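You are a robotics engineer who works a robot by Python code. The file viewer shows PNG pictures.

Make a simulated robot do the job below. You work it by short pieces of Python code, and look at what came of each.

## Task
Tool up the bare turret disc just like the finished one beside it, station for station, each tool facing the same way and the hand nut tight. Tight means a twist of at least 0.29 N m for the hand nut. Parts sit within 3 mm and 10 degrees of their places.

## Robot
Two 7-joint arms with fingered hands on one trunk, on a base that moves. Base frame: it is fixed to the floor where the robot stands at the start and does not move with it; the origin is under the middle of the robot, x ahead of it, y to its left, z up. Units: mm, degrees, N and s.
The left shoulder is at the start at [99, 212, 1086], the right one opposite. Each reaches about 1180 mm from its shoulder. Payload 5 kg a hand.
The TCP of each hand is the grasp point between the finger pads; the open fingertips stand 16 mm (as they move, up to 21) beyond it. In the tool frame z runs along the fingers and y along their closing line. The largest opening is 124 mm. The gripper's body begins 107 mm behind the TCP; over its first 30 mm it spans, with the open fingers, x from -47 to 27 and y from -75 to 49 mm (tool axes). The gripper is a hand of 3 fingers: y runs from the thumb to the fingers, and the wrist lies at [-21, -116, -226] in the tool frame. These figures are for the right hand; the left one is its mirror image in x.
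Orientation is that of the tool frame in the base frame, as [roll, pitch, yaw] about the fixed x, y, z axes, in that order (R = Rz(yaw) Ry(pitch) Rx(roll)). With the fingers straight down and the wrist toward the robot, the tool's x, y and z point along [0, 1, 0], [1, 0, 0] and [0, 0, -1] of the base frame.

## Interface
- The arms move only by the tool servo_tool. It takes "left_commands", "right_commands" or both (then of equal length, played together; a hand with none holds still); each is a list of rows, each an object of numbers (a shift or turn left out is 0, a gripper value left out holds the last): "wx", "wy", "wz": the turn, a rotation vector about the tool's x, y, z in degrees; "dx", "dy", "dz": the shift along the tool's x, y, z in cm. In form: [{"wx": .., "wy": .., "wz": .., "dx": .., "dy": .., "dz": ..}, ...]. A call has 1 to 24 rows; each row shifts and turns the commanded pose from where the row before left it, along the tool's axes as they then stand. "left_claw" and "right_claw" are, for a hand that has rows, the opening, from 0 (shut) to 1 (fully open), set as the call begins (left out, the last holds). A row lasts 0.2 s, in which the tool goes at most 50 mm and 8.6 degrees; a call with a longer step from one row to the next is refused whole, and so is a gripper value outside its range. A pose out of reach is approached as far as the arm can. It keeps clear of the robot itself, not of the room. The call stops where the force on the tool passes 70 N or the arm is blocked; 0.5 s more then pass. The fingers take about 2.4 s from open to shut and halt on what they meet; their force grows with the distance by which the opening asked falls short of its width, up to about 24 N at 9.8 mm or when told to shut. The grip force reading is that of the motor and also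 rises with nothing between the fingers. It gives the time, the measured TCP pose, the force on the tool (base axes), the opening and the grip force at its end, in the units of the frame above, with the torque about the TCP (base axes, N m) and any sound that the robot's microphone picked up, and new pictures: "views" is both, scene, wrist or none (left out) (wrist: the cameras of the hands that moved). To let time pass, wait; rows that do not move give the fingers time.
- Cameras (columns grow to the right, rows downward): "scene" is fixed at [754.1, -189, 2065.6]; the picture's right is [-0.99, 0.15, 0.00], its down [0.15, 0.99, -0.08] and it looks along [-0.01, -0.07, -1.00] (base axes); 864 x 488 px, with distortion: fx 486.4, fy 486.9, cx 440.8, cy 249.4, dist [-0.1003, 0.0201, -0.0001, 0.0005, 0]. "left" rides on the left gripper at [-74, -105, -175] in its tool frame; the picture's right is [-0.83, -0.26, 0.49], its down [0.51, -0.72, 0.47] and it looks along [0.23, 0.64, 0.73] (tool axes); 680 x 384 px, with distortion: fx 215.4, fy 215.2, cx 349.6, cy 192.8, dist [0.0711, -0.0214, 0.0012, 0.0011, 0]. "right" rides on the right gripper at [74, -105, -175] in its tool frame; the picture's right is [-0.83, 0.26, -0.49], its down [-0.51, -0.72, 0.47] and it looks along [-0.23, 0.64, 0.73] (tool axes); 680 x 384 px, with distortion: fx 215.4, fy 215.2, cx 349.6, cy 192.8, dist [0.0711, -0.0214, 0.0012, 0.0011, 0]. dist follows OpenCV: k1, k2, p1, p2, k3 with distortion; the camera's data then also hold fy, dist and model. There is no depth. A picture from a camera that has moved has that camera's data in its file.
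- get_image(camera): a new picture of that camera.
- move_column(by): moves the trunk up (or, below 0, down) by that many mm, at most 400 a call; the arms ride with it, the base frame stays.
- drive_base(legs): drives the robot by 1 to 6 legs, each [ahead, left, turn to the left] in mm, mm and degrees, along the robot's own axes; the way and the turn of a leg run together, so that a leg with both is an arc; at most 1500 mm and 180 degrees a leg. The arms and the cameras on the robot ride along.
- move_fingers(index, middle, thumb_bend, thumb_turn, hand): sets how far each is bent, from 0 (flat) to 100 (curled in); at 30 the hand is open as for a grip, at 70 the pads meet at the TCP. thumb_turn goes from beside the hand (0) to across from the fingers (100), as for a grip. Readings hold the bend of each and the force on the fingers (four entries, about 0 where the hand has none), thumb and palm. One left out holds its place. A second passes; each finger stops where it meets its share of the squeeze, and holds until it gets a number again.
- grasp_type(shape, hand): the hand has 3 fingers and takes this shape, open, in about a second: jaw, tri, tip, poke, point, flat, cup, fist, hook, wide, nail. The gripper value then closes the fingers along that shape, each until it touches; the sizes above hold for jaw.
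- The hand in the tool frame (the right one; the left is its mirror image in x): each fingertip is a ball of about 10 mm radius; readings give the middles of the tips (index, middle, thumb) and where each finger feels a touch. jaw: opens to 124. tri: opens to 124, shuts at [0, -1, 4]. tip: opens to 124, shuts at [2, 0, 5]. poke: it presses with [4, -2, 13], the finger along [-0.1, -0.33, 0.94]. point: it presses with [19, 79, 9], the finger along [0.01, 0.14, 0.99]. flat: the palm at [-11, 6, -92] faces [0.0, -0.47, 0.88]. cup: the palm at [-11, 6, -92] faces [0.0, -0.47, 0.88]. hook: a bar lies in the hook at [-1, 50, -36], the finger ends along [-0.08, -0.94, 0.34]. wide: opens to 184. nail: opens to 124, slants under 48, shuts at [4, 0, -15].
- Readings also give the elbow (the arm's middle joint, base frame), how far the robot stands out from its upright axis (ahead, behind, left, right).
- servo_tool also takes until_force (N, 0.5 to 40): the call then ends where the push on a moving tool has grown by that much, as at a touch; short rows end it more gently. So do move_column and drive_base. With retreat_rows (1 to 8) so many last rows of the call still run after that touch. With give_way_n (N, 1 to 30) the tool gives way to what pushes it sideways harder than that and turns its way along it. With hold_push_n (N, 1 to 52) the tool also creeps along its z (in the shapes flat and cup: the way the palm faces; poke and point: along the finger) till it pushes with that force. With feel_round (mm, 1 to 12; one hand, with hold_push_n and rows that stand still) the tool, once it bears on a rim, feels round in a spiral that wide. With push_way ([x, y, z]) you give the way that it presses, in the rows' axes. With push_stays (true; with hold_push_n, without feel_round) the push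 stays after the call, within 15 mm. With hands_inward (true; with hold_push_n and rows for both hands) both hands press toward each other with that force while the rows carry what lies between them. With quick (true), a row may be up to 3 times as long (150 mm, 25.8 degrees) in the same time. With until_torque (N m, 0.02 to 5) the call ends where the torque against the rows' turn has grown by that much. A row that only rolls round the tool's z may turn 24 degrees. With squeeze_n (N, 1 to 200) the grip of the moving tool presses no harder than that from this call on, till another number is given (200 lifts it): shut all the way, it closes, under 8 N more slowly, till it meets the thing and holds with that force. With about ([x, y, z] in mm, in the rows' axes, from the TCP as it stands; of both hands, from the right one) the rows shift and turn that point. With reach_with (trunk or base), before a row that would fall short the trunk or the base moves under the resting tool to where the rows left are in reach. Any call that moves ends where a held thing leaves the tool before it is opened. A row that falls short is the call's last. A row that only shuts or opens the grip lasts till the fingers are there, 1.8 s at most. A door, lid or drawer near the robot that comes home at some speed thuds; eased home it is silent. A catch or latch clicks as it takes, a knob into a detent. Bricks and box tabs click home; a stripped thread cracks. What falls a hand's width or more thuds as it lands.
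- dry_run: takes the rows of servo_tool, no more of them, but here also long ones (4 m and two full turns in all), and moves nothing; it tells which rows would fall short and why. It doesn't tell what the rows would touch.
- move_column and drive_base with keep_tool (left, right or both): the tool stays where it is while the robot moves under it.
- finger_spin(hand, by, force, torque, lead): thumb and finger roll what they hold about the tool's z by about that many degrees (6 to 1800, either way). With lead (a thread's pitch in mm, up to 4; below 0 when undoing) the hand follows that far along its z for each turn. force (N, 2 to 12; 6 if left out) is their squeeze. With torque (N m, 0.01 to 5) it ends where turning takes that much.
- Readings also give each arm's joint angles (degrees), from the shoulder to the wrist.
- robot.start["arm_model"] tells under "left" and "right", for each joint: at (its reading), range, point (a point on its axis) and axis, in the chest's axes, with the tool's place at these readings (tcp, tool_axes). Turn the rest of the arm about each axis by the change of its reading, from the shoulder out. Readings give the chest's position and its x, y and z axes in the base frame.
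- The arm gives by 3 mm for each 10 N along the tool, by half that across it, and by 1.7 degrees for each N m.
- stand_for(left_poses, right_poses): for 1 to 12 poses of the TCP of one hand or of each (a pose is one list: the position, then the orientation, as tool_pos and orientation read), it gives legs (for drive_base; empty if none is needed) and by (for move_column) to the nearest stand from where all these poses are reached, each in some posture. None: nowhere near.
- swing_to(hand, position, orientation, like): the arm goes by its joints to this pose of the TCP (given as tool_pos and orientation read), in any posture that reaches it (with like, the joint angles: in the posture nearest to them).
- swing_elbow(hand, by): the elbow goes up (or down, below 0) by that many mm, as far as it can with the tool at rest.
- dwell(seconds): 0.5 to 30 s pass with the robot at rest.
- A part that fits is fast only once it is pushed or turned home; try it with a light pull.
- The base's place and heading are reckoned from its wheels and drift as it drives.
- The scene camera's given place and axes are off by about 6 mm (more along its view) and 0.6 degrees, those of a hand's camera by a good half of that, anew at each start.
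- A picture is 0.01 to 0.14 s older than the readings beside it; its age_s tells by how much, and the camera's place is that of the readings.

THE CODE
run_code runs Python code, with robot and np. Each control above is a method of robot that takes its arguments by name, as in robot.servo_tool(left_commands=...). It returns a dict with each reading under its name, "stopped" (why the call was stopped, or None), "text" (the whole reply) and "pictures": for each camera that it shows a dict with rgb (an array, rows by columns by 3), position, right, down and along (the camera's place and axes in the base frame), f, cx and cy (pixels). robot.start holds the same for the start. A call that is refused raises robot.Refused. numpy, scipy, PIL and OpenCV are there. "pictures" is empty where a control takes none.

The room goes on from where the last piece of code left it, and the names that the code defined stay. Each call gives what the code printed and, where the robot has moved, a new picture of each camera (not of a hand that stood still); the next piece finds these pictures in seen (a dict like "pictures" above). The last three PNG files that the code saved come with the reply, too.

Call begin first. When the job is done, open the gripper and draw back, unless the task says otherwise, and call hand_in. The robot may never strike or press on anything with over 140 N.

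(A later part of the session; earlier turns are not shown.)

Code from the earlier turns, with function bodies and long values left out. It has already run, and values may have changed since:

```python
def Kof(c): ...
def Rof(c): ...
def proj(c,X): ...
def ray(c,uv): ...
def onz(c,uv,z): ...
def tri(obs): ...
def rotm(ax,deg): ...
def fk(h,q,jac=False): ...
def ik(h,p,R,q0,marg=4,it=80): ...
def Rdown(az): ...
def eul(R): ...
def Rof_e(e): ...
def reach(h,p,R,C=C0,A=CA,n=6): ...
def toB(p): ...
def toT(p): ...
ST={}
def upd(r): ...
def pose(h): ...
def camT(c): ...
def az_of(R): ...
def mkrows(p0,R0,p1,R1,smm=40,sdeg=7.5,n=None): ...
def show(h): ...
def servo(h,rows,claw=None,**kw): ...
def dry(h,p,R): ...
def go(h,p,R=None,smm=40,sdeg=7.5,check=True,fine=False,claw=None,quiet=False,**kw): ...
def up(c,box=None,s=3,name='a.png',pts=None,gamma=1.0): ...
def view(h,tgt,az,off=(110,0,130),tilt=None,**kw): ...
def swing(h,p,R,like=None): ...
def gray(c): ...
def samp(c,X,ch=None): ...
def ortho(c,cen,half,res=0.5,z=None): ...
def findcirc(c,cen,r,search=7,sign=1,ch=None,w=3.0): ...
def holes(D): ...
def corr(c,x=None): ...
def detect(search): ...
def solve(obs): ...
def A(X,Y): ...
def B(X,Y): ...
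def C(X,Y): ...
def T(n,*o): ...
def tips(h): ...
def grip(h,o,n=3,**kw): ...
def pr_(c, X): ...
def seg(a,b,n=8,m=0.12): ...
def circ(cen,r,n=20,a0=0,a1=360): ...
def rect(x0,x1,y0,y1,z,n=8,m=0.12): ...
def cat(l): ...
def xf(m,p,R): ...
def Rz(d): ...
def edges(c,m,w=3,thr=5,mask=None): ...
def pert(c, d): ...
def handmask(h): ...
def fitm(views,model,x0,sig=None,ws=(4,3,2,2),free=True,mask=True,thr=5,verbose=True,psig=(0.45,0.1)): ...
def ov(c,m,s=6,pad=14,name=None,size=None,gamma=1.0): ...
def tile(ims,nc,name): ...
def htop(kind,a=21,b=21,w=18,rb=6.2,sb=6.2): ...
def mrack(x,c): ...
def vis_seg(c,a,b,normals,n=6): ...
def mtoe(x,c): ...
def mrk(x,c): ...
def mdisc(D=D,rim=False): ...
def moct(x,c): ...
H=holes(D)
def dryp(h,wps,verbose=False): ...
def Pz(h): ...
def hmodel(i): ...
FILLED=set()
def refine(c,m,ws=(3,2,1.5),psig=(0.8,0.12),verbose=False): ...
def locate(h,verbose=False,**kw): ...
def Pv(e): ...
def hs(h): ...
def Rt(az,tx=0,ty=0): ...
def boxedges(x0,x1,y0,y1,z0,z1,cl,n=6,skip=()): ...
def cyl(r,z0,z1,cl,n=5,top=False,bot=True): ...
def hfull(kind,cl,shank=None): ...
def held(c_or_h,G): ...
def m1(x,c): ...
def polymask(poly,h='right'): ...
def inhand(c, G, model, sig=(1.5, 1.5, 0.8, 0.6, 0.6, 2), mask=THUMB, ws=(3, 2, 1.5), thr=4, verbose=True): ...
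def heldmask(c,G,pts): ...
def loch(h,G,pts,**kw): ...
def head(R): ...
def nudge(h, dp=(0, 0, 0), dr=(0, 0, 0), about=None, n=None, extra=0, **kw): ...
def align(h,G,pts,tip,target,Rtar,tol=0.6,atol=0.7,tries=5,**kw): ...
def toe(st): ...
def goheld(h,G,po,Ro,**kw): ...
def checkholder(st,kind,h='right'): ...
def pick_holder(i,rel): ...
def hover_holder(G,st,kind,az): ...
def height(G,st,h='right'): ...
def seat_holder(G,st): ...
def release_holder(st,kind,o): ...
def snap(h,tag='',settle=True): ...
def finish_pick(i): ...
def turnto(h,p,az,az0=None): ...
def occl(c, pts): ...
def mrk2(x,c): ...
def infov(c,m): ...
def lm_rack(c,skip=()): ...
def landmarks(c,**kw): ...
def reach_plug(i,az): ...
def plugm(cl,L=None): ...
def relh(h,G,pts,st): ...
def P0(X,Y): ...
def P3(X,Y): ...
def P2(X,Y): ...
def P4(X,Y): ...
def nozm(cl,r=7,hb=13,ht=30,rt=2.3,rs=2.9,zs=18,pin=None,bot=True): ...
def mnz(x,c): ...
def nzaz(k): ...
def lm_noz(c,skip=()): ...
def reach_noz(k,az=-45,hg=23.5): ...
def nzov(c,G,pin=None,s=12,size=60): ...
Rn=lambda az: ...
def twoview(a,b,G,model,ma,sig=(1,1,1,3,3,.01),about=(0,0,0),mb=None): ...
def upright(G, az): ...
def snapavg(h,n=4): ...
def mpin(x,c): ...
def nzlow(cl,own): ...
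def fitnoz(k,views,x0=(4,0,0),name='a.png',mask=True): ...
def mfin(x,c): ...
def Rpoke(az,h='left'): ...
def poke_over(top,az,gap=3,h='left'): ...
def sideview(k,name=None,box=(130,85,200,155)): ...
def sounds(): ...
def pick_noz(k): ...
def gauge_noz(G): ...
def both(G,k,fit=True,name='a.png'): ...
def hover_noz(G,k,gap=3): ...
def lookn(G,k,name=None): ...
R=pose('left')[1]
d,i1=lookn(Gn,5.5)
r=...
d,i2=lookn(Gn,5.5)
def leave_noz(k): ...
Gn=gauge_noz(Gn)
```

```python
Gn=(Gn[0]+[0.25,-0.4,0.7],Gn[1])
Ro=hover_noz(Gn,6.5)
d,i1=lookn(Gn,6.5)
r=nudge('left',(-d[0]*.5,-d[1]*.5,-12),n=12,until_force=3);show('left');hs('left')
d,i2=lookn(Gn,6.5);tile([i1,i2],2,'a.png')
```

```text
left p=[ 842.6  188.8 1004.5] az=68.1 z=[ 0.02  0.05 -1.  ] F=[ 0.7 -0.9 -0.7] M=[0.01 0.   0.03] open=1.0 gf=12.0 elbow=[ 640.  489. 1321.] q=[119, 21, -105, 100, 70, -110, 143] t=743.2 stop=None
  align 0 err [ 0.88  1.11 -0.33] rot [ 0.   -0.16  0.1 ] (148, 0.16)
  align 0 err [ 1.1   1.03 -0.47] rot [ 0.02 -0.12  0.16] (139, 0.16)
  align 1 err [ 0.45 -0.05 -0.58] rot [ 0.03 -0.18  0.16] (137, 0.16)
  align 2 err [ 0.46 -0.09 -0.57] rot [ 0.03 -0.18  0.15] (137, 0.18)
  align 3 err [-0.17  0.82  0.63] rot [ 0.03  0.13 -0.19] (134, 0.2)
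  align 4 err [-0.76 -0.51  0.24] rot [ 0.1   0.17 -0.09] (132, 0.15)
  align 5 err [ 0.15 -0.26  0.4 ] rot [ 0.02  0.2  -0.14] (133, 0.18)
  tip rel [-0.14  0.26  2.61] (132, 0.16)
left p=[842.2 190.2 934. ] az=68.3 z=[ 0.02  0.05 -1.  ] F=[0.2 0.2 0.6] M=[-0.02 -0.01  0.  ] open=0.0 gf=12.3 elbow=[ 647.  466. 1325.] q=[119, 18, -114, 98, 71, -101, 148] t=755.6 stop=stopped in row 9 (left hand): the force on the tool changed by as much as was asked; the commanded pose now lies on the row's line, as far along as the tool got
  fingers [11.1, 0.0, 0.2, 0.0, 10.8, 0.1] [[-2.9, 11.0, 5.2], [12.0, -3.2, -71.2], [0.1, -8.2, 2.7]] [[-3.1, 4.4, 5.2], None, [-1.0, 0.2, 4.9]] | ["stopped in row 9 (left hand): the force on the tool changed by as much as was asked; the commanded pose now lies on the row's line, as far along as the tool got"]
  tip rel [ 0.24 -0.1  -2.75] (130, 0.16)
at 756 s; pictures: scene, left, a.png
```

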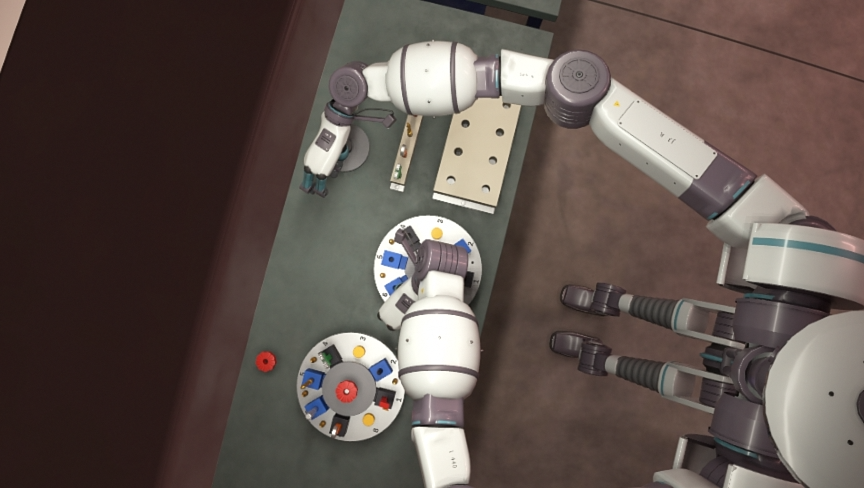

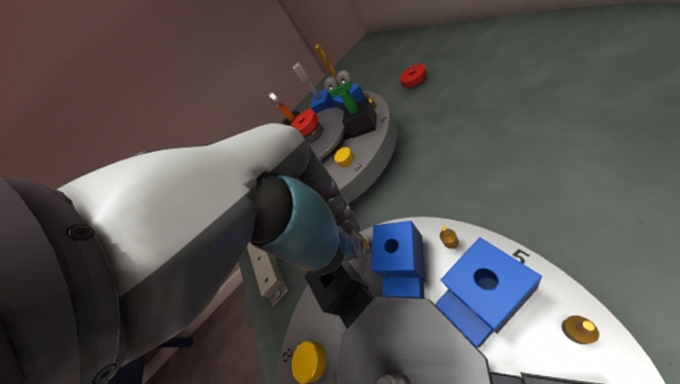

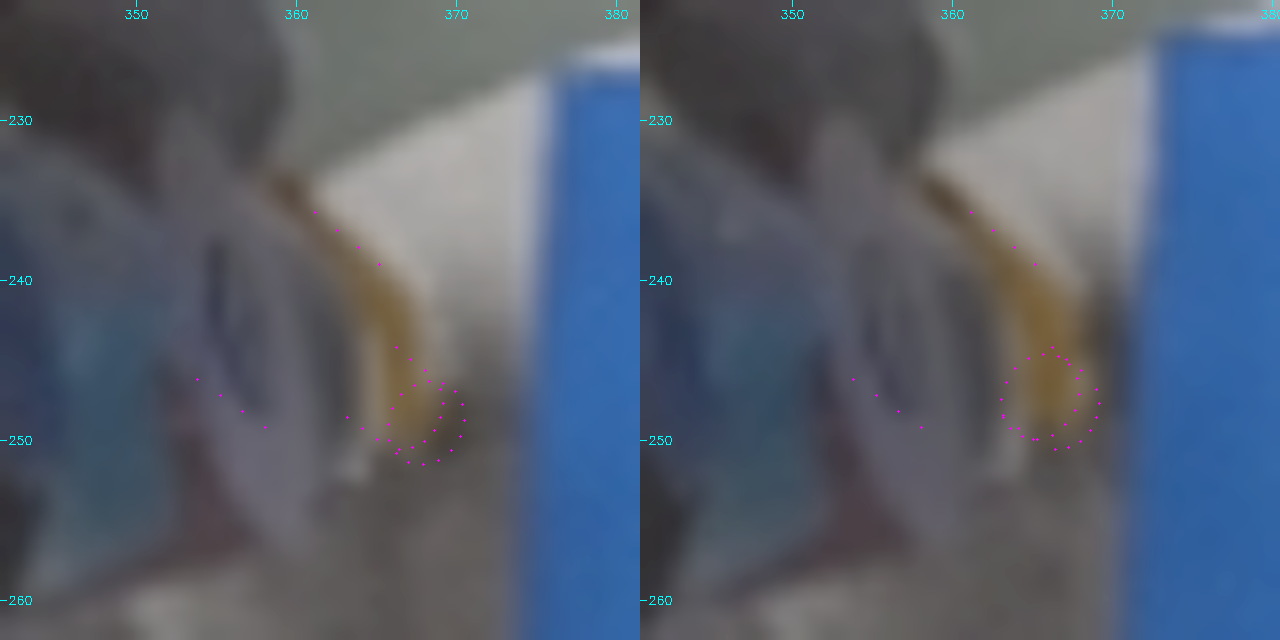

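```python
def push_noz(G,k):
    ims=[]
    for i in range(4):
        d,im=lookn(G,k);ims.append(im)
        r=nudge('left',[-d[0]*.5,-d[1]*.5,-5],n=5,until_force=14);show('left');hs('left');s=sounds()
        if any('snap' in x for x in s) or toT(ST['left_wrist_force'])[2]>16:break
    d,im=lookn(G,k);ims.append(im);tile(ims,3,'a.png')
    return any('snap' in x for x in s)
ok=push_noz(Gn,6.5);print(ok)
```

```text
tip rel [ 0.26 -0.09 -2.73] (130, 0.17)
left p=[840.8 188.2 932.2] az=68.4 z=[ 0.02  0.06 -1.  ] F=[0.2 0.3 5.6] M=[ 0.04 -0.01  0.  ] open=0.0 gf=12.1 elbow=[ 650.  468. 1322.] q=[118, 18, -114, 98, 71, -101, 148] t=757.9 stop=None
  fingers [12.8, 0.0, 0.0, 0.1, 11.7, 0.0] [[-4.1, 12.4, 6.5], [12.0, -3.2, -71.2], [0.1, -8.2, 2.7]] [[-1.0, 4.3, 6.1], None, [-1.0, 0.7, 4.7]] | []
  tip rel [-0.16 -1.09 -5.85] (131, 0.16)
left p=[843.4 188.  929.7] az=68.4 z=[ 0.03  0.05 -1.  ] F=[ 0.2 -0.  10.2] M=[ 0.05 -0.06 -0.03] open=0.0 gf=11.5 elbow=[ 649.  466. 1319.] q=[118, 18, -114, 98, 70, -101, 148] t=759.5 stop=None
  fingers [13.9, 0.0, 0.1, 0.0, 13.4, 0.0] [[-4.1, 12.4, 6.5], [12.0, -3.2, -71.2], [1.1, -7.6, 2.9]] [[-2.0, 4.7, 5.3], None, [-1.2, -0.2, 5.4]] | []
  tip rel [ 0.5  -0.49 -8.29] (125, 0.18)
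left p=[843.1 190.1 925.4] az=68.5 z=[ 0.03  0.05 -1.  ] F=[-0.7 -0.6 13.1] M=[ 0.03 -0.02  0.02] open=1.0 gf=12.4 elbow=[ 651.  467. 1317.] q=[118, 18, -115, 98, 70, -101, 148] t=761.2 stop=None
  fingers [14.0, 0.0, 0.1, 0.1, 15.0, 0.0] [[-4.1, 12.4, 6.5], [12.0, -3.2, -71.2], [-0.2, -8.3, 2.4]] [[-1.6, 4.8, 6.5], None, [-0.5, -0.9, 6.2]] | ['heard: snap']
  tip rel [  0.42  -0.33 -12.22] (125, 0.19)
True
at 762 s; pictures: scene, left, a.png
```

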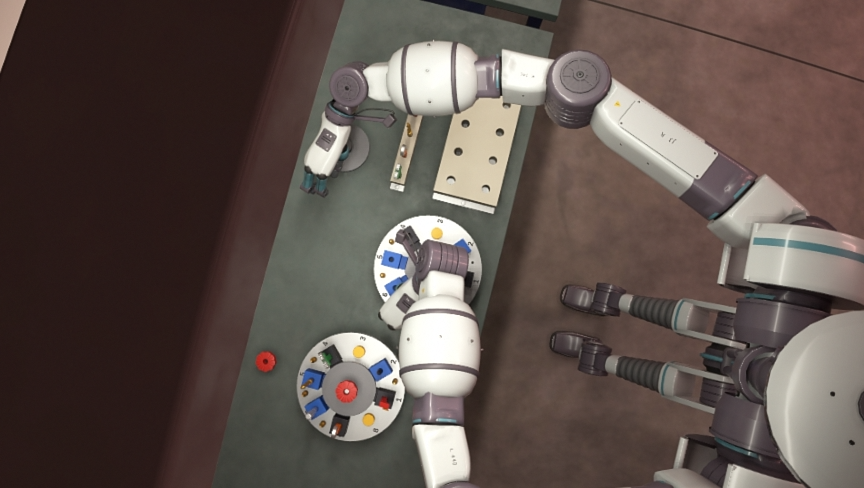

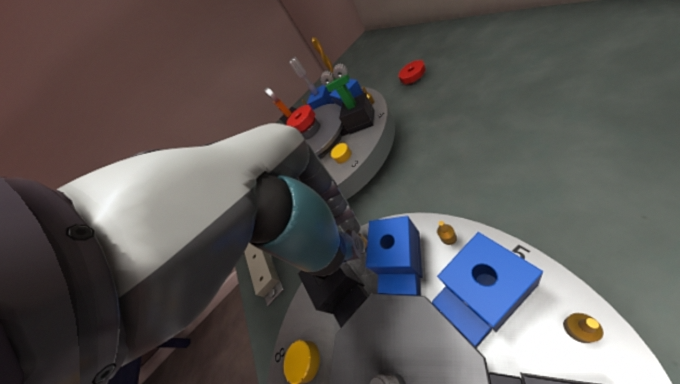

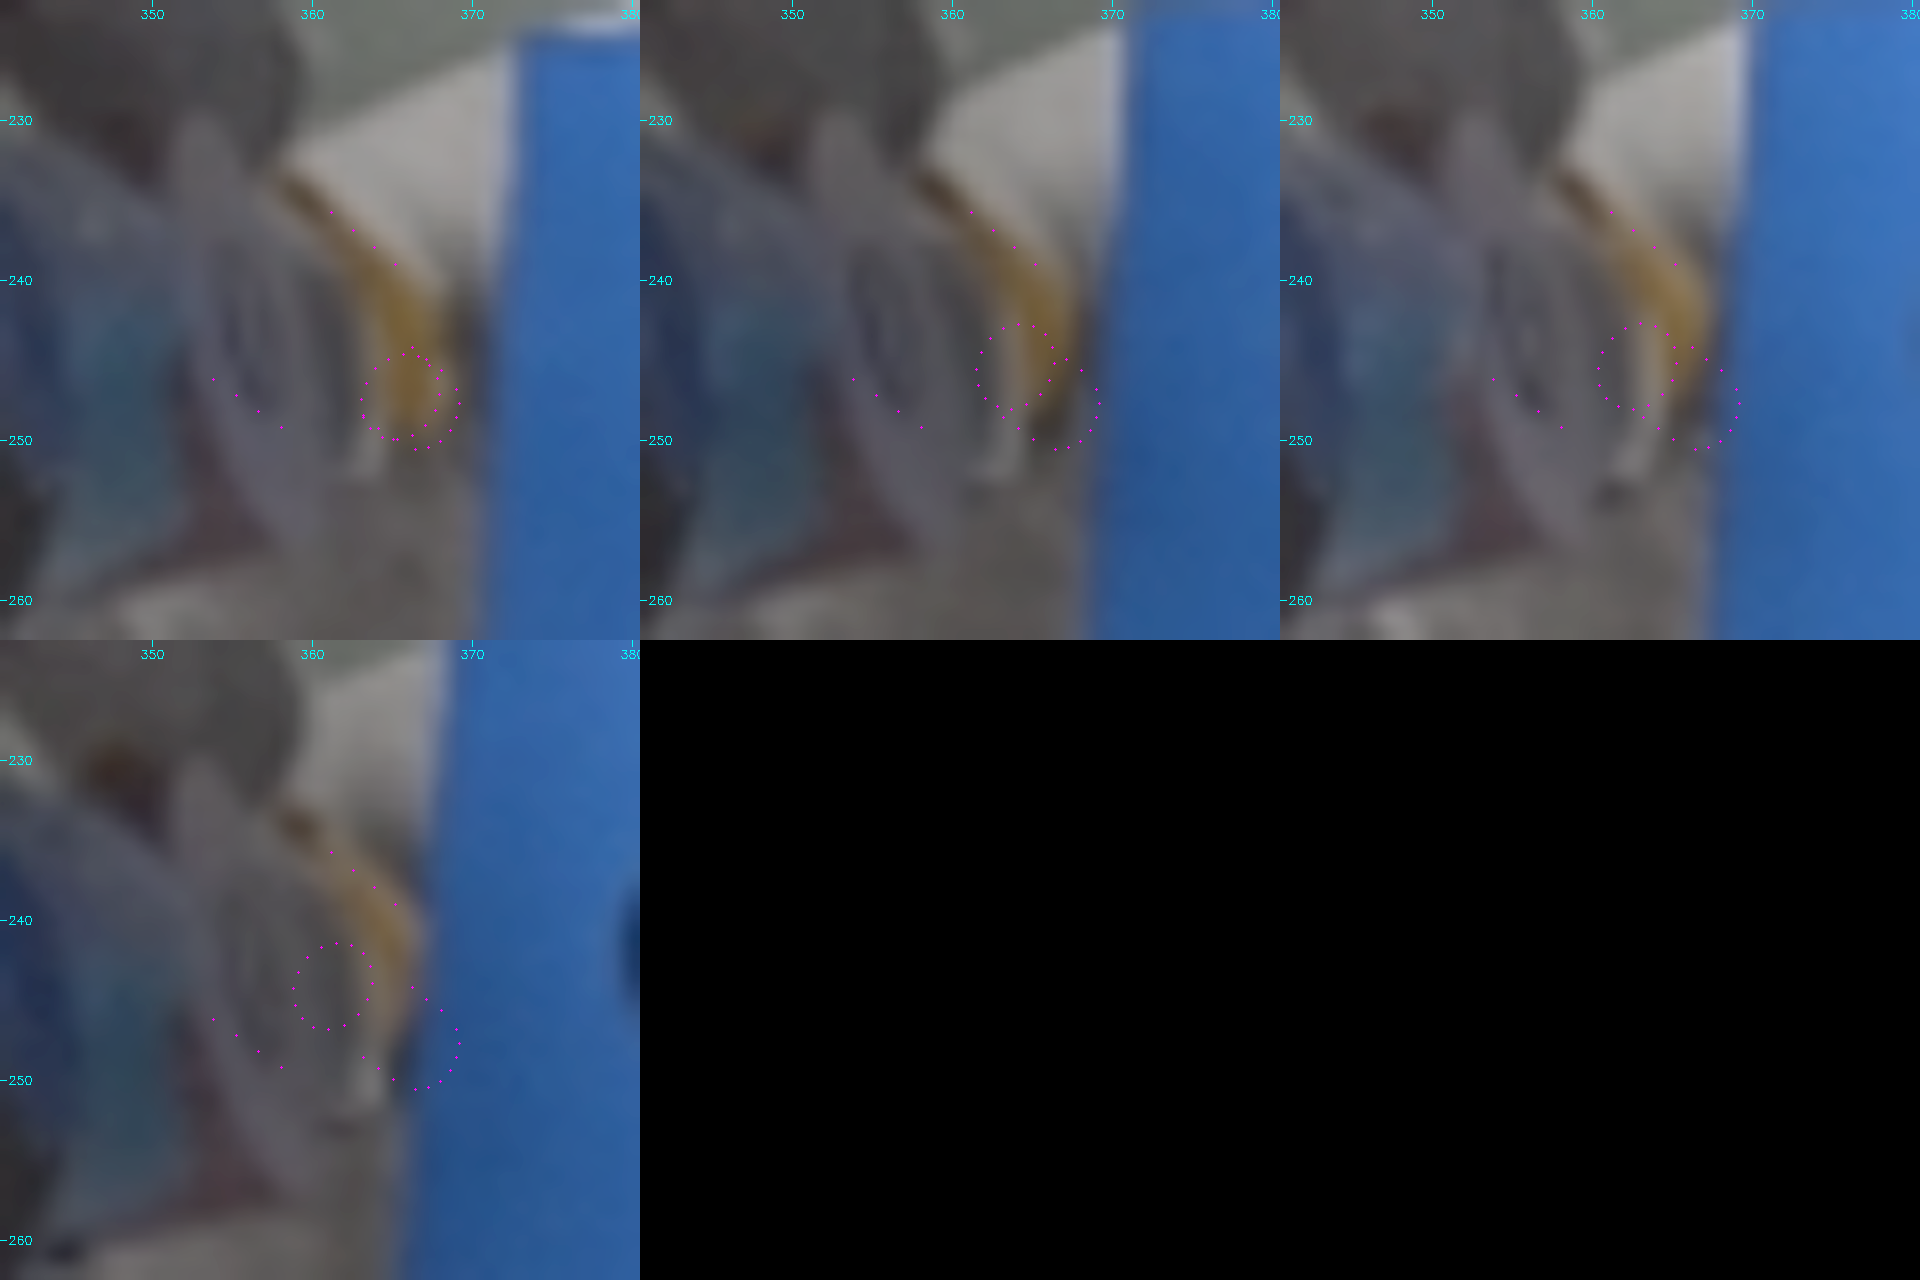

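```python
leave_noz(6.5)
Gn=pick_noz(3)
Gn=gauge_noz(Gn)
x,y,_=H[1.5];print(dryp('left',[((800,50,1005),-90),((x,y,1005),Rt(-157,-4)),((x,y,925),Rt(-157,-4))]))
```

```text
fingers [0.1, 0.0, 0.1, 0.0, 0.0, 0.0] [[-3.1, 16.5, 4.9], [12.8, -5.2, -57.0], [-0.1, -17.1, 2.1]] [[-1.8, 5.7, 5.9], None, [-0.3, -1.7, 4.2]] | []
fit [1.43] sd [0.87] n 27 med|r| 0.48
left p=[690.5 460.2 950.2] az=-44.6 z=[ 0.04 -0.04 -1.  ] F=[0.2 0.9 0.3] M=[-0.02  0.01 -0.02] open=17.9 gf=0.1 elbow=[ 264.  812. 1290.] q=[129, 83, -123, 124, 87, -35, -8] t=776.0 stop=None
  err [-0.95  1.15 -0.61] (346, 0.2)
  err [ 0.29  0.28 -0.94] (282, 0.19)
  fingers [4.3, 0.0, 0.0, 0.0, 4.3, 0.0] [[-4.1, 9.0, 5.7], [12.6, -3.4, -70.1], [-0.3, -13.1, 3.6]] [[-1.0, 1.7, 5.7], None, [-0.3, -3.8, 5.4]] | []
[-1.22 -1.62 28.19]
left p=[690.9 458.  909. ] az=-45.2 z=[ 0.04 -0.04 -1.  ] F=[-0.1 -0.4 -0.5] M=[ 0.01  0.01 -0.01] open=2.7 gf=5.2 elbow=[ 279.  807. 1279.] q=[118, 81, -118, 122, 84, -30, -8] t=785.8 stop=None
  fingers [4.2, 0.0, 0.0, 0.0, 3.8, 0.0] [[-4.1, 9.0, 5.7], [13.4, -2.9, -70.3], [-0.6, -13.3, 2.6]] [[-1.9, 0.7, 4.7], None, [-1.0, -4.8, 4.4]] | []
left p=[ 917.9   42.8 1001.5] az=-22.1 z=[ 0.06 -0.02 -1.  ] F=[ 0.7 -1.1  0.2] M=[-0.01  0.01  0.05] open=0.1 gf=9.2 elbow=[ 637.  509. 1318.] q=[118, 24, -105, 97, 56, -54, 66] t=794.0 stop=stopped in row 8 (left hand): the held thing left the tool; the commanded pose is now the measured one
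left p=[ 917.7   43.3 1001.8] az=-22.1 z=[ 0.06 -0.02 -1.  ] F=[-0.7  0.7  0.3] M=[ 0.   -0.01  0.  ] open=0.1 gf=12.2 elbow=[ 635.  507. 1321.] q=[118, 24, -105, 97, 56, -54, 66] t=794.7 stop=stopped in row 1 (left hand): the held thing left the tool; the commanded pose is now the measured one
  fingers [0.0, 0.0, 0.0, 0.1, 0.0, 0.1] [[-4.9, 3.7, 3.7], [13.5, -2.8, -70.5], [-0.7, -7.9, 2.3]] [[-1.3, 1.0, 5.4], None, [0.0, -3.6, 5.0]] | ['stopped in row 1 (left hand): the held thing left the tool; the commanded pose is now the measured one']
fit [ 0.12 -0.14  0.32 -0.62  4.13  0.  ] sd [0.56 0.57 0.46 1.5  1.96 0.01] n 20 med|r| 0.7
  tip rel [14.83 -3.08 62.34] tilt [-2.1 -3.7] (113, 0.17) (223, 0.19) G [ 1.39 -2.04 39.27]
fit [0.15 0.25 0.27 1.01 1.   0.  ] sd [0.55 0.56 0.48 1.47 1.9  0.01] n 16 med|r| 0.48
  tip rel [14.78 -2.29 62.14] tilt [-1.6 -5. ] (114, 0.16) (224, 0.19) G [ 2.15 -2.4  39.45]
every row is in reach
at 797 s; pictures: scene, left, b.png, a.png
```

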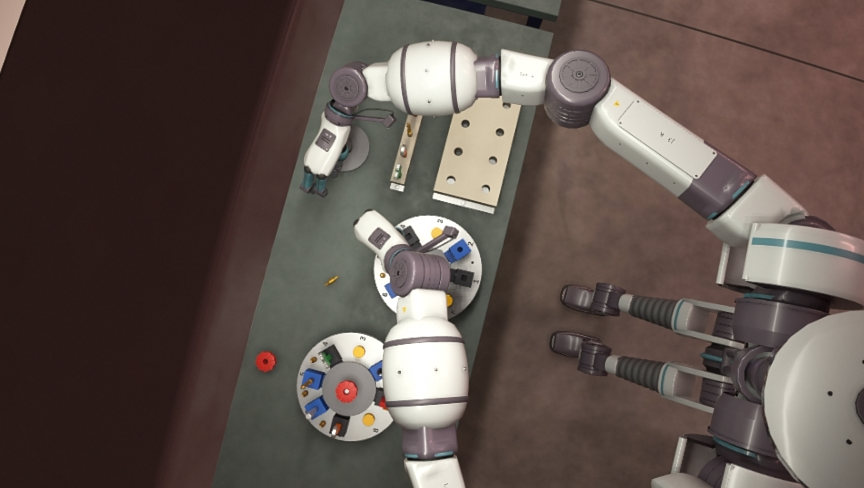

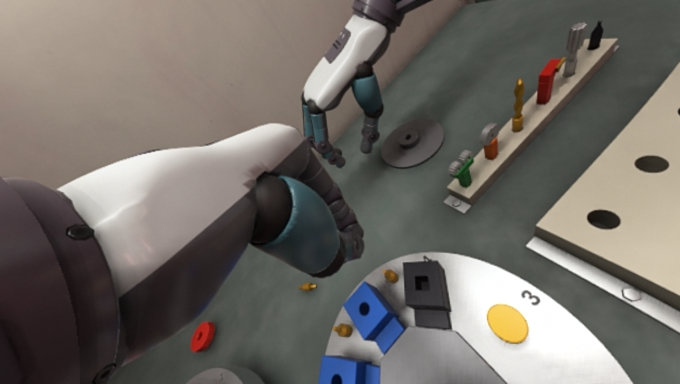

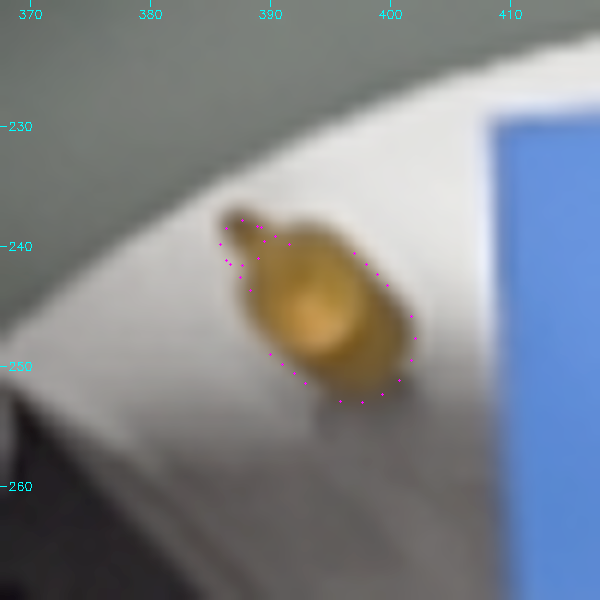

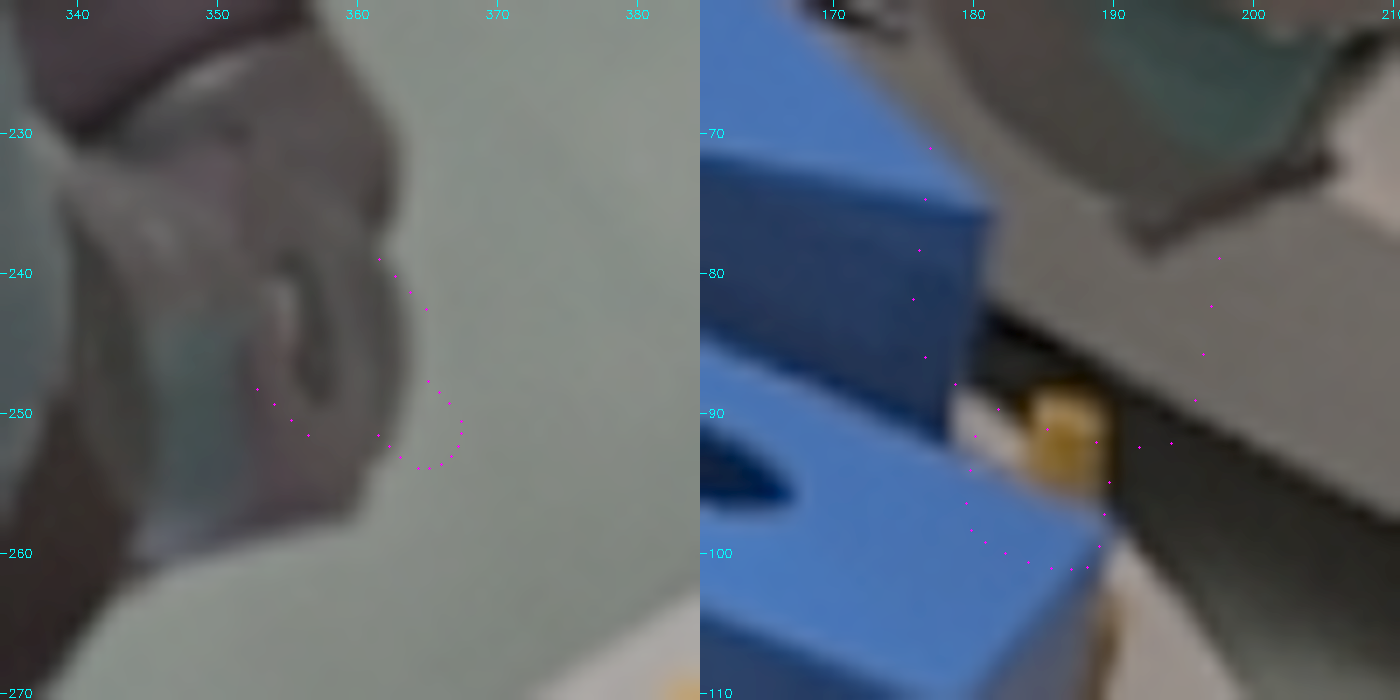

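```python
grip('left',0.2,n=3)
sc=snap('scene');print(onz(sc,[(331,281),(325,285),(338,277)],851))
b=snapavg('right',2);b=refine(b,landmarks(b))
go('left',[960,150,1010],0)
go('left',[985,230,1020],10)
a=snapavg('left',2);a=refine(a,landmarks(a),verbose=True)
X=onz(sc,[(331,281)],851)+[-6,7,0]
tile([ov(a,[X],10,size=70),ov(b,[X],10,size=70)],2,'a.png')
```

```text
[[1039.    169.19  851.  ]
 [1051.24  182.54  851.  ]
 [1024.33  155.23  851.  ]]
left p=[ 961.7  150.2 1009.5] az=0.0 z=[ 0.01 -0.01 -1.  ] F=[-0.9  0.4 -0.6] M=[-0.05 -0.03  0.01] open=25.8 gf=0.1 elbow=[ 620.  544. 1321.] q=[119, 28, -105, 94, 58, -64, 76] t=799.8 stop=None
left p=[ 983.9  230.9 1021.1] az=9.8 z=[-0.  0. -1.] F=[-0.6 -0.2  0.3] M=[ 0.01 -0.02  0.  ] open=25.8 gf=0.1 elbow=[ 602.  574. 1332.] q=[119, 33, -105, 92, 59, -67, 78] t=801.0 stop=None
refine d [-0.79  0.9  -0.12  0.05  0.05  0.04] sd [0.24 0.26 0.47 0.11 0.11 0.08] (89, 0.24)
at 802 s; pictures: scene, left, a.png
```

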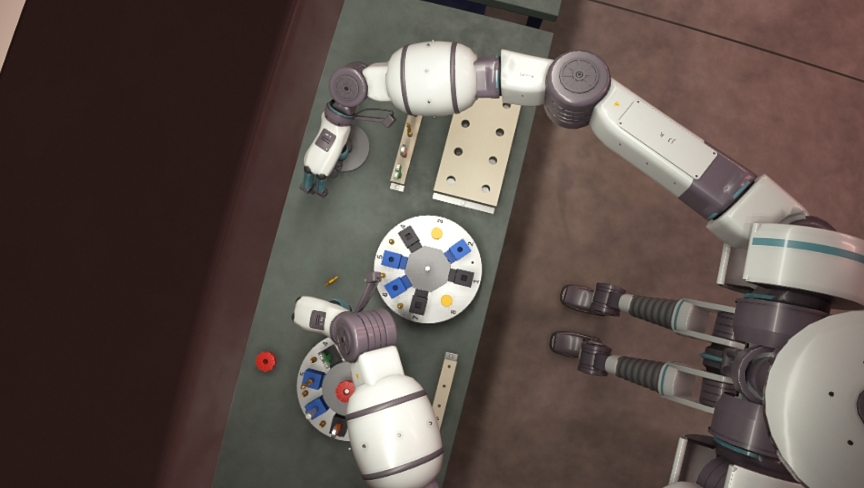

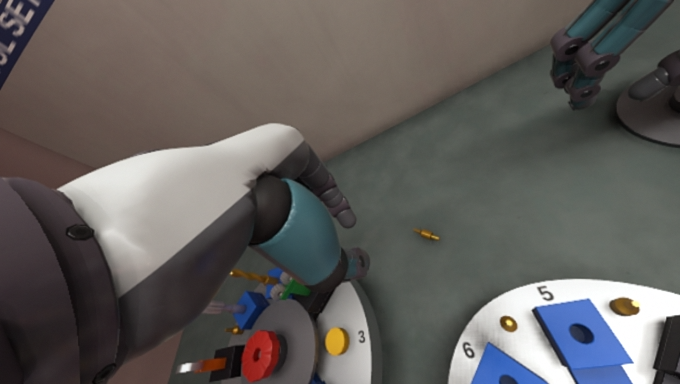

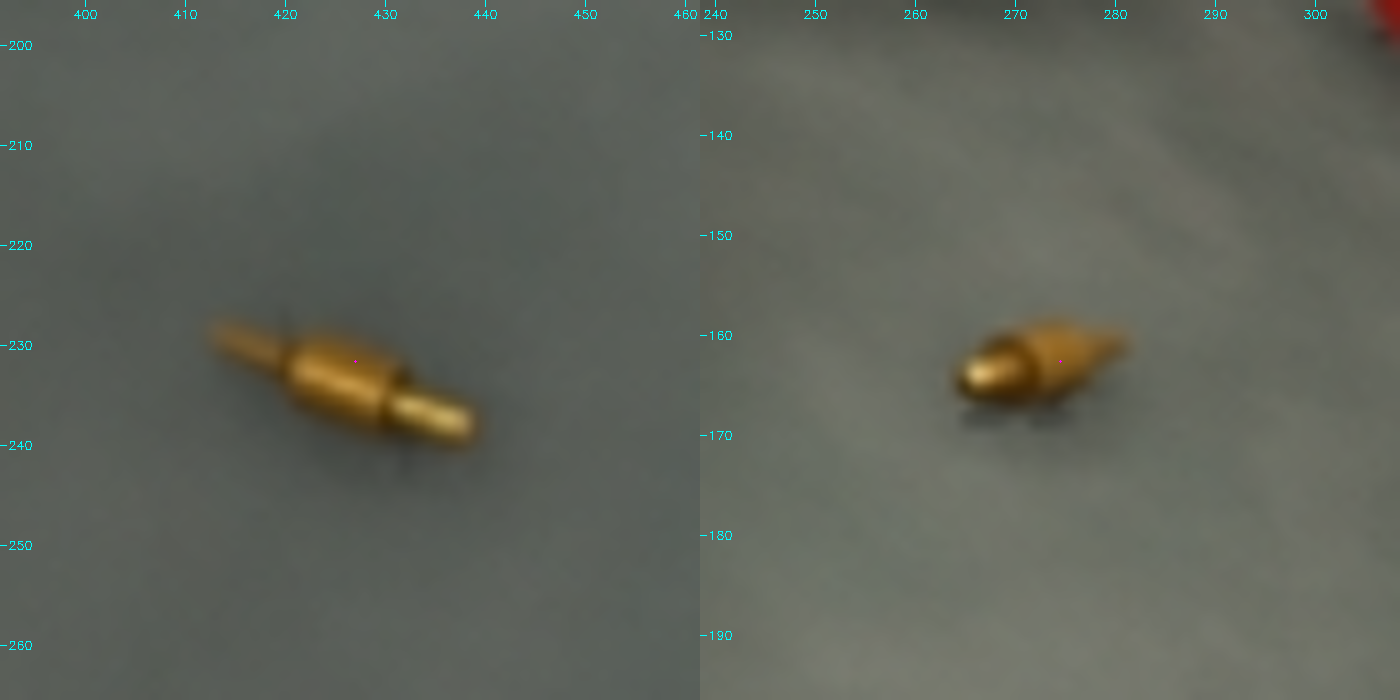

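```python
def Rlie(d):
    # nozzle frame (z from pin to spout) for a nozzle that lies with its pin pointing to heading d
    z=-np.array([np.cos(np.radians(d)),np.sin(np.radians(d)),0]);x=np.array([0,0,1.]);return np.c_[x,np.cross(z,x),z]
def nzsil(cl):
    a=np.degrees(np.arctan2(cl[1],cl[0]));l=[]
    for s in(-90,90):
        Q=Rz(a+s)
        l+=[seg(Q@[6.4,0,0],Q@[6.4,0,14],5),seg(Q@[2.9,0,-10.8],Q@[2.9,0,-3],3),seg(Q@[2.8,0,20],Q@[2.1,0,30],3)]
    Q=Rz(a);el=np.arctan2(cl[2],np.hypot(cl[0],cl[1]))
    l.append(circ((0,0,-10.8),2.8,3,a-30+(180 if el<0 else 0),a+60+(180 if el<0 else 0)))
    l.append(circ((0,0,30.1),2.0,3,a-30+(180 if el>0 else 0),a+60+(180 if el>0 else 0)))
    return cat(l)
def fitlie(views,x0,sig=None,name='a.png'):
    R0=Rlie(x0[3]);ms={c['id']:nzsil(R0.T@(c['position']-np.array(x0[:3]))) for c in views}
    f=lambda x,c:xf(ms[c['id']],x[:3],Rlie(x[3]))
    x,_=fitm(views,f,x0,sig=sig,free=False,mask=False,ws=(3,2,1.5))
    tile([ov(c,f(x,c),12,size=50) for c in views],len(views),name);return x
upd(robot.dwell(seconds=2))
a2=snapavg('left',2);a2=refine(a2,landmarks(a2));b2=snapavg('right',2);b2=refine(b2,landmarks(b2))
print(np.abs(a2['rgb'][220:250,405:445].astype(int)-a['rgb'][220:250,405:445]).max())
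tp=T('pin',(a2,np.array([438.7,238.0])),(b2,np.array([265.5,164.2])))
ts=T('spout',(a2,np.array([412.7,228.6])),(b2,np.array([281,161.2])))
d0=np.degrees(np.arctan2(*(tp-ts)[[1,0]]));o=tp+(ts-tp)*10.8/41
XL=fitlie([a2,b2],[*o,d0])
```

```text
18
pin [1018.5  163.3  849.8] 0.1
spout [1046.7  196.3  846.5] 0.2
fit [1026.1   173.47  847.08 -132.03] sd [0.39 0.42 0.44 1.04] n 54 med|r| 0.21
at 805 s; pictures: scene, a.png
```

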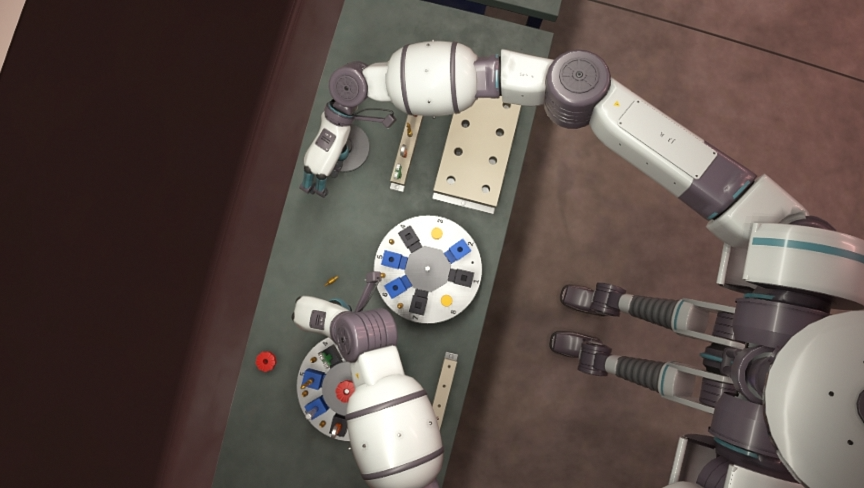

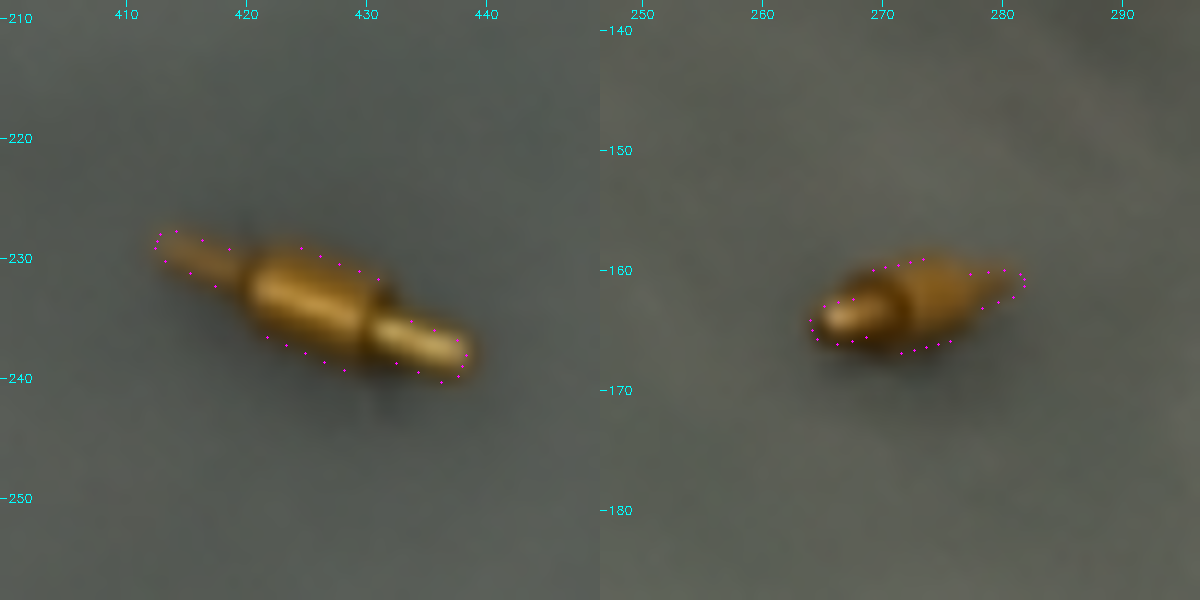

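```python
ZTAB=840.7
def body(X,s=7):return np.array(X[:3])+Rlie(X[3])@[0,0,s]
upd(robot.grasp_type(shape='nail',hand='left'));grip('left',0.19,n=4);print(tips('left'),ST['left_opening'])
R=Rdown(XL[3]+90);t=tips('left');mid=(t[0]+t[2])/2;print(mid)
mid=np.array([-3.9,-0.5,0])
tg=body(XL)-R@mid
go('left',[tg[0],tg[1],980],R,smm=20)
go('left',[tg[0],tg[1],880],R,smm=15)
def locl():
    a=snap('left');return refine(a,landmarks(a))
a=locl();b=snapavg('right',2);b=refine(b,landmarks(b));XL=fitlie([a,b],XL)
tg=body(XL)-R@mid;err=np.r_[tg[:2],880]-a['pose'][0];print(err,a['q'])
nudge('left',err+[0,0,-33],n=6,until_force=3);show('left')
a=locl();print(np.r_[tg[:2],847]-a['pose'][0],a['q'])
b=snap('right');tile([ov(c,[body(XL)],10,size=70,gamma=.7) for c in(a,b)],2,'b.png')
```

```text
[[ -5.3  22.8 -14.3]
 [ 12.5  -4.3 -56.8]
 [ -3.  -23.2 -15.5]] 24.0
[ -4.15  -0.2  -14.9 ]
left p=[1033.1  180.8  980.1] az=-41.6 z=[-0.  0. -1.] F=[0.2 0.3 0.1] M=[-0.03  0.03  0.01] open=24.0 gf=0.0 elbow=[ 619.  548. 1273.] q=[112, 29, -99, 74, 91, -44, 2] t=810.4 stop=None
left p=[1033.6  181.   880.2] az=-42.2 z=[ 0.  0. -1.] F=[ 0.1 -0.3 -0.3] M=[ 0.   -0.01 -0.01] open=24.0 gf=0.2 elbow=[ 622.  529. 1222.] q=[105, 27, -101, 69, 89, -38, 0] t=812.4 stop=None
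fit [1026.66  172.07  847.48 -125.38] sd [0.34 0.34 0.38 1.06] n 50 med|r| 0.38
[1.52 0.   0.77] (79, 0.13)
left p=[1036.1  181.1  848.4] az=-42.2 z=[ 0.  0. -1.] F=[-0.8 -0.3 -1. ] M=[ 0.01 -0.01  0.03] open=24.0 gf=0.1 elbow=[ 624.  520. 1206.] q=[103, 26, -101, 66, 89, -36, -2] t=815.4 stop=None
[-1.62 -1.07 -1.46] (39, 0.19)
at 816 s; pictures: scene, left, a.png, b.png
```

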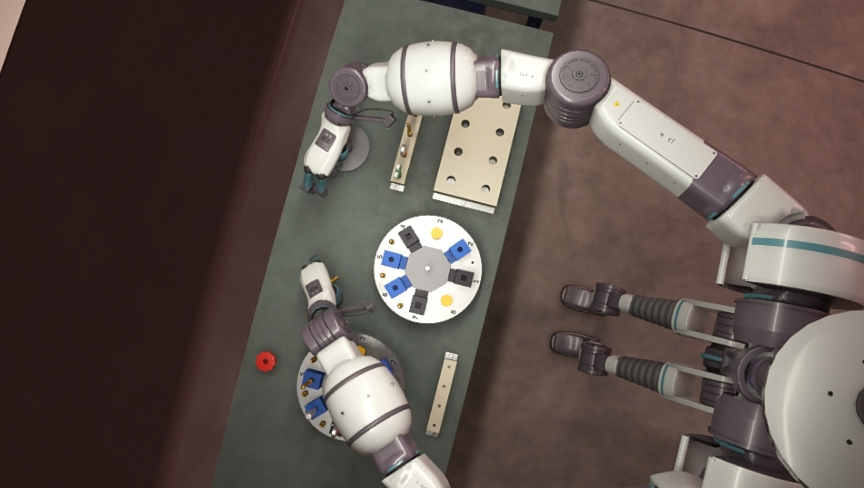

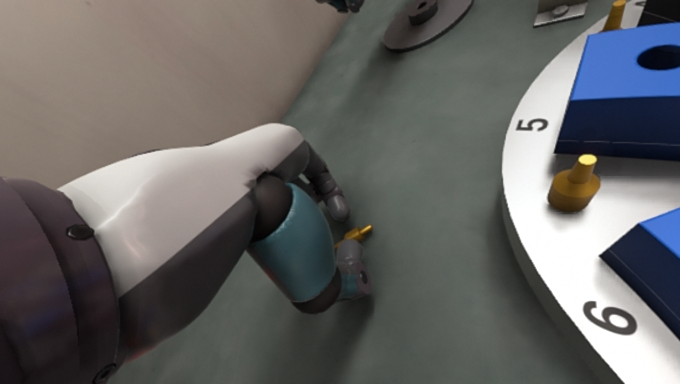

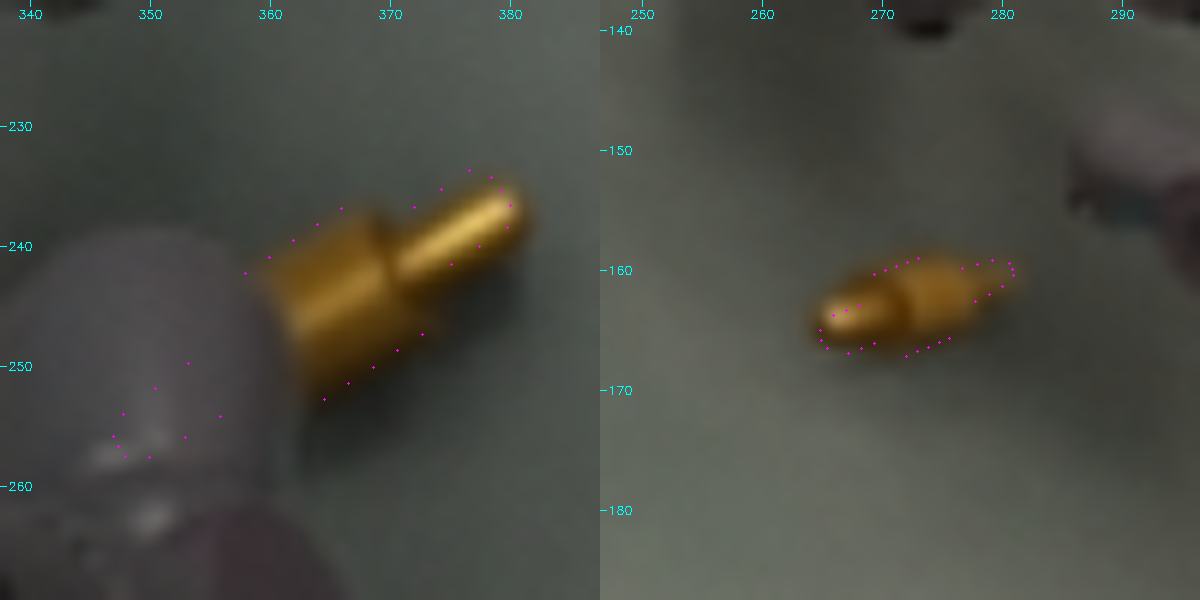

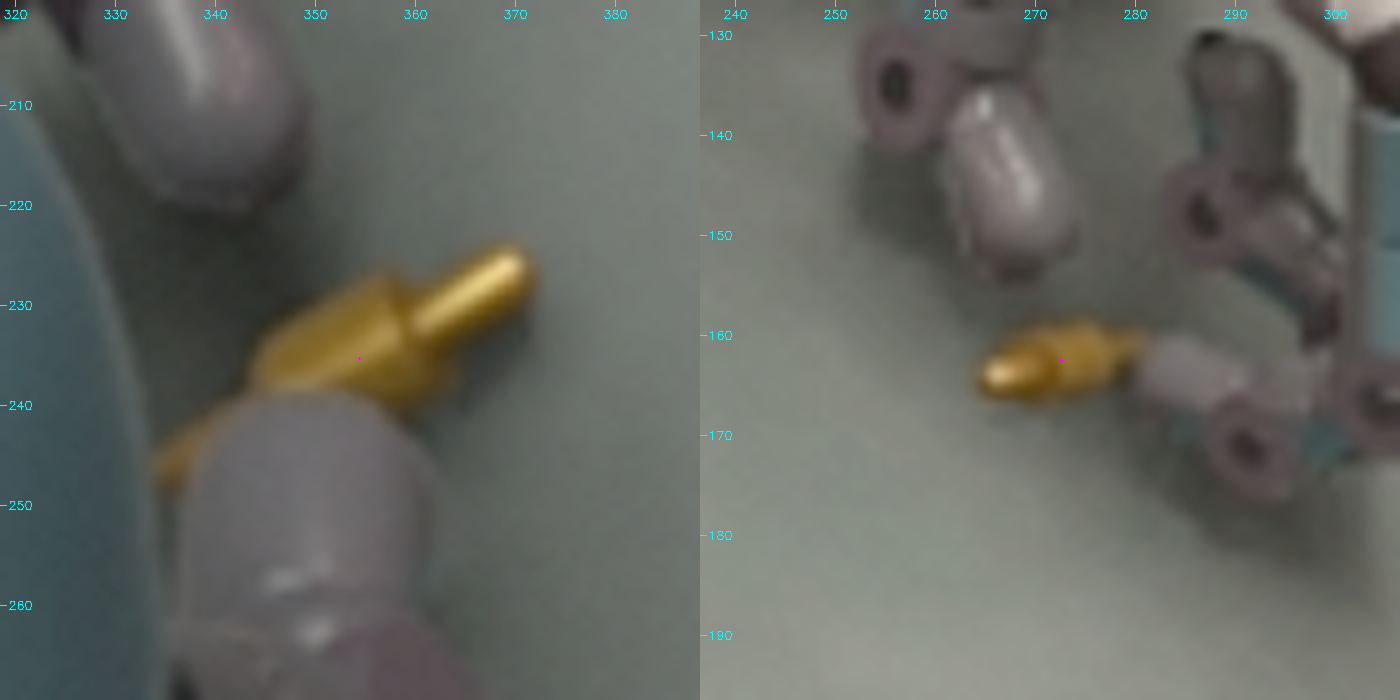

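```python
nudge('left',(-1.6,-1.3,-3),n=2)
r=nudge('left',(0,0,-14),n=14,until_force=3);show('left');hs('left')
ims=[]
def two(X=None):
    a=snap('left');b=snap('right');p=a['pose'][0]+[0,0,10] if X is None else X
    return [ov(c,[p],8,size=70,gamma=.7) for c in(a,b)]
ims+=two()
r=servo('left',[{}]*8,claw=0.0,squeeze_n=5,hold_push_n=3);show('left');hs('left')
ims+=two()
r=servo('left',[{'dz':-0.8}]*2);show('left');hs('left')
ims+=two();tile(ims[0::2]+ims[1::2],3,'a.png')
```

```text
left p=[1034.3  179.1  834.8] az=-42.2 z=[ 0.  0. -1.] F=[-0.1  0.1  0.7] M=[-0.04 -0.02  0.  ] open=24.4 gf=0.0 elbow=[ 620.  519. 1198.] q=[102, 25, -101, 66, 88, -35, -2] t=821.0 stop=stopped in row 13 (left hand): the force on the tool changed by as much as was asked; the commanded pose now lies on the row's line, as far along as the tool got
  fingers [1.3, 0.0, 0.0, 0.0, 0.0, 0.0] [[-5.4, 21.8, -15.3], [12.5, -4.3, -56.8], [-3.0, -23.2, -15.5]] [[-10.4, 16.3, -5.3], None, None] | ["stopped in row 13 (left hand): the force on the tool changed by as much as was asked; the commanded pose now lies on the row's line, as far along as the tool got"]
left p=[1033.6  180.9  835.3] az=-42.2 z=[ 0.  0. -1.] F=[0.  0.2 4. ] M=[-0.08  0.01  0.  ] open=7.2 gf=5.2 elbow=[ 622.  520. 1197.] q=[102, 25, -101, 66, 88, -35, -2] t=825.3 stop=None
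  fingers [6.3, 0.0, 0.0, 0.1, 4.7, 0.1] [[-6.9, 10.5, -15.6], [13.1, -4.7, -69.0], [-2.8, -16.7, -17.6]] [[-7.1, 5.5, -11.0], None, [-3.0, -8.2, -13.0]] | []
left p=[1033.8  181.5  849.2] az=-42.2 z=[ 0.  0. -1.] F=[ 0.  -0.5  0.7] M=[ 0.02 -0.01  0.02] open=6.7 gf=4.9 elbow=[ 622.  527. 1205.] q=[103, 26, -100, 67, 88, -36, -1] t=827.1 stop=None
  fingers [3.3, 0.1, 0.1, 0.0, 3.3, 0.1] [[-6.9, 10.5, -15.6], [13.1, -4.7, -69.0], [-2.8, -16.7, -17.6]] [[-5.5, 4.3, -11.1], None, [-2.7, -7.5, -13.0]] | []
at 828 s; pictures: scene, left, a.png
```

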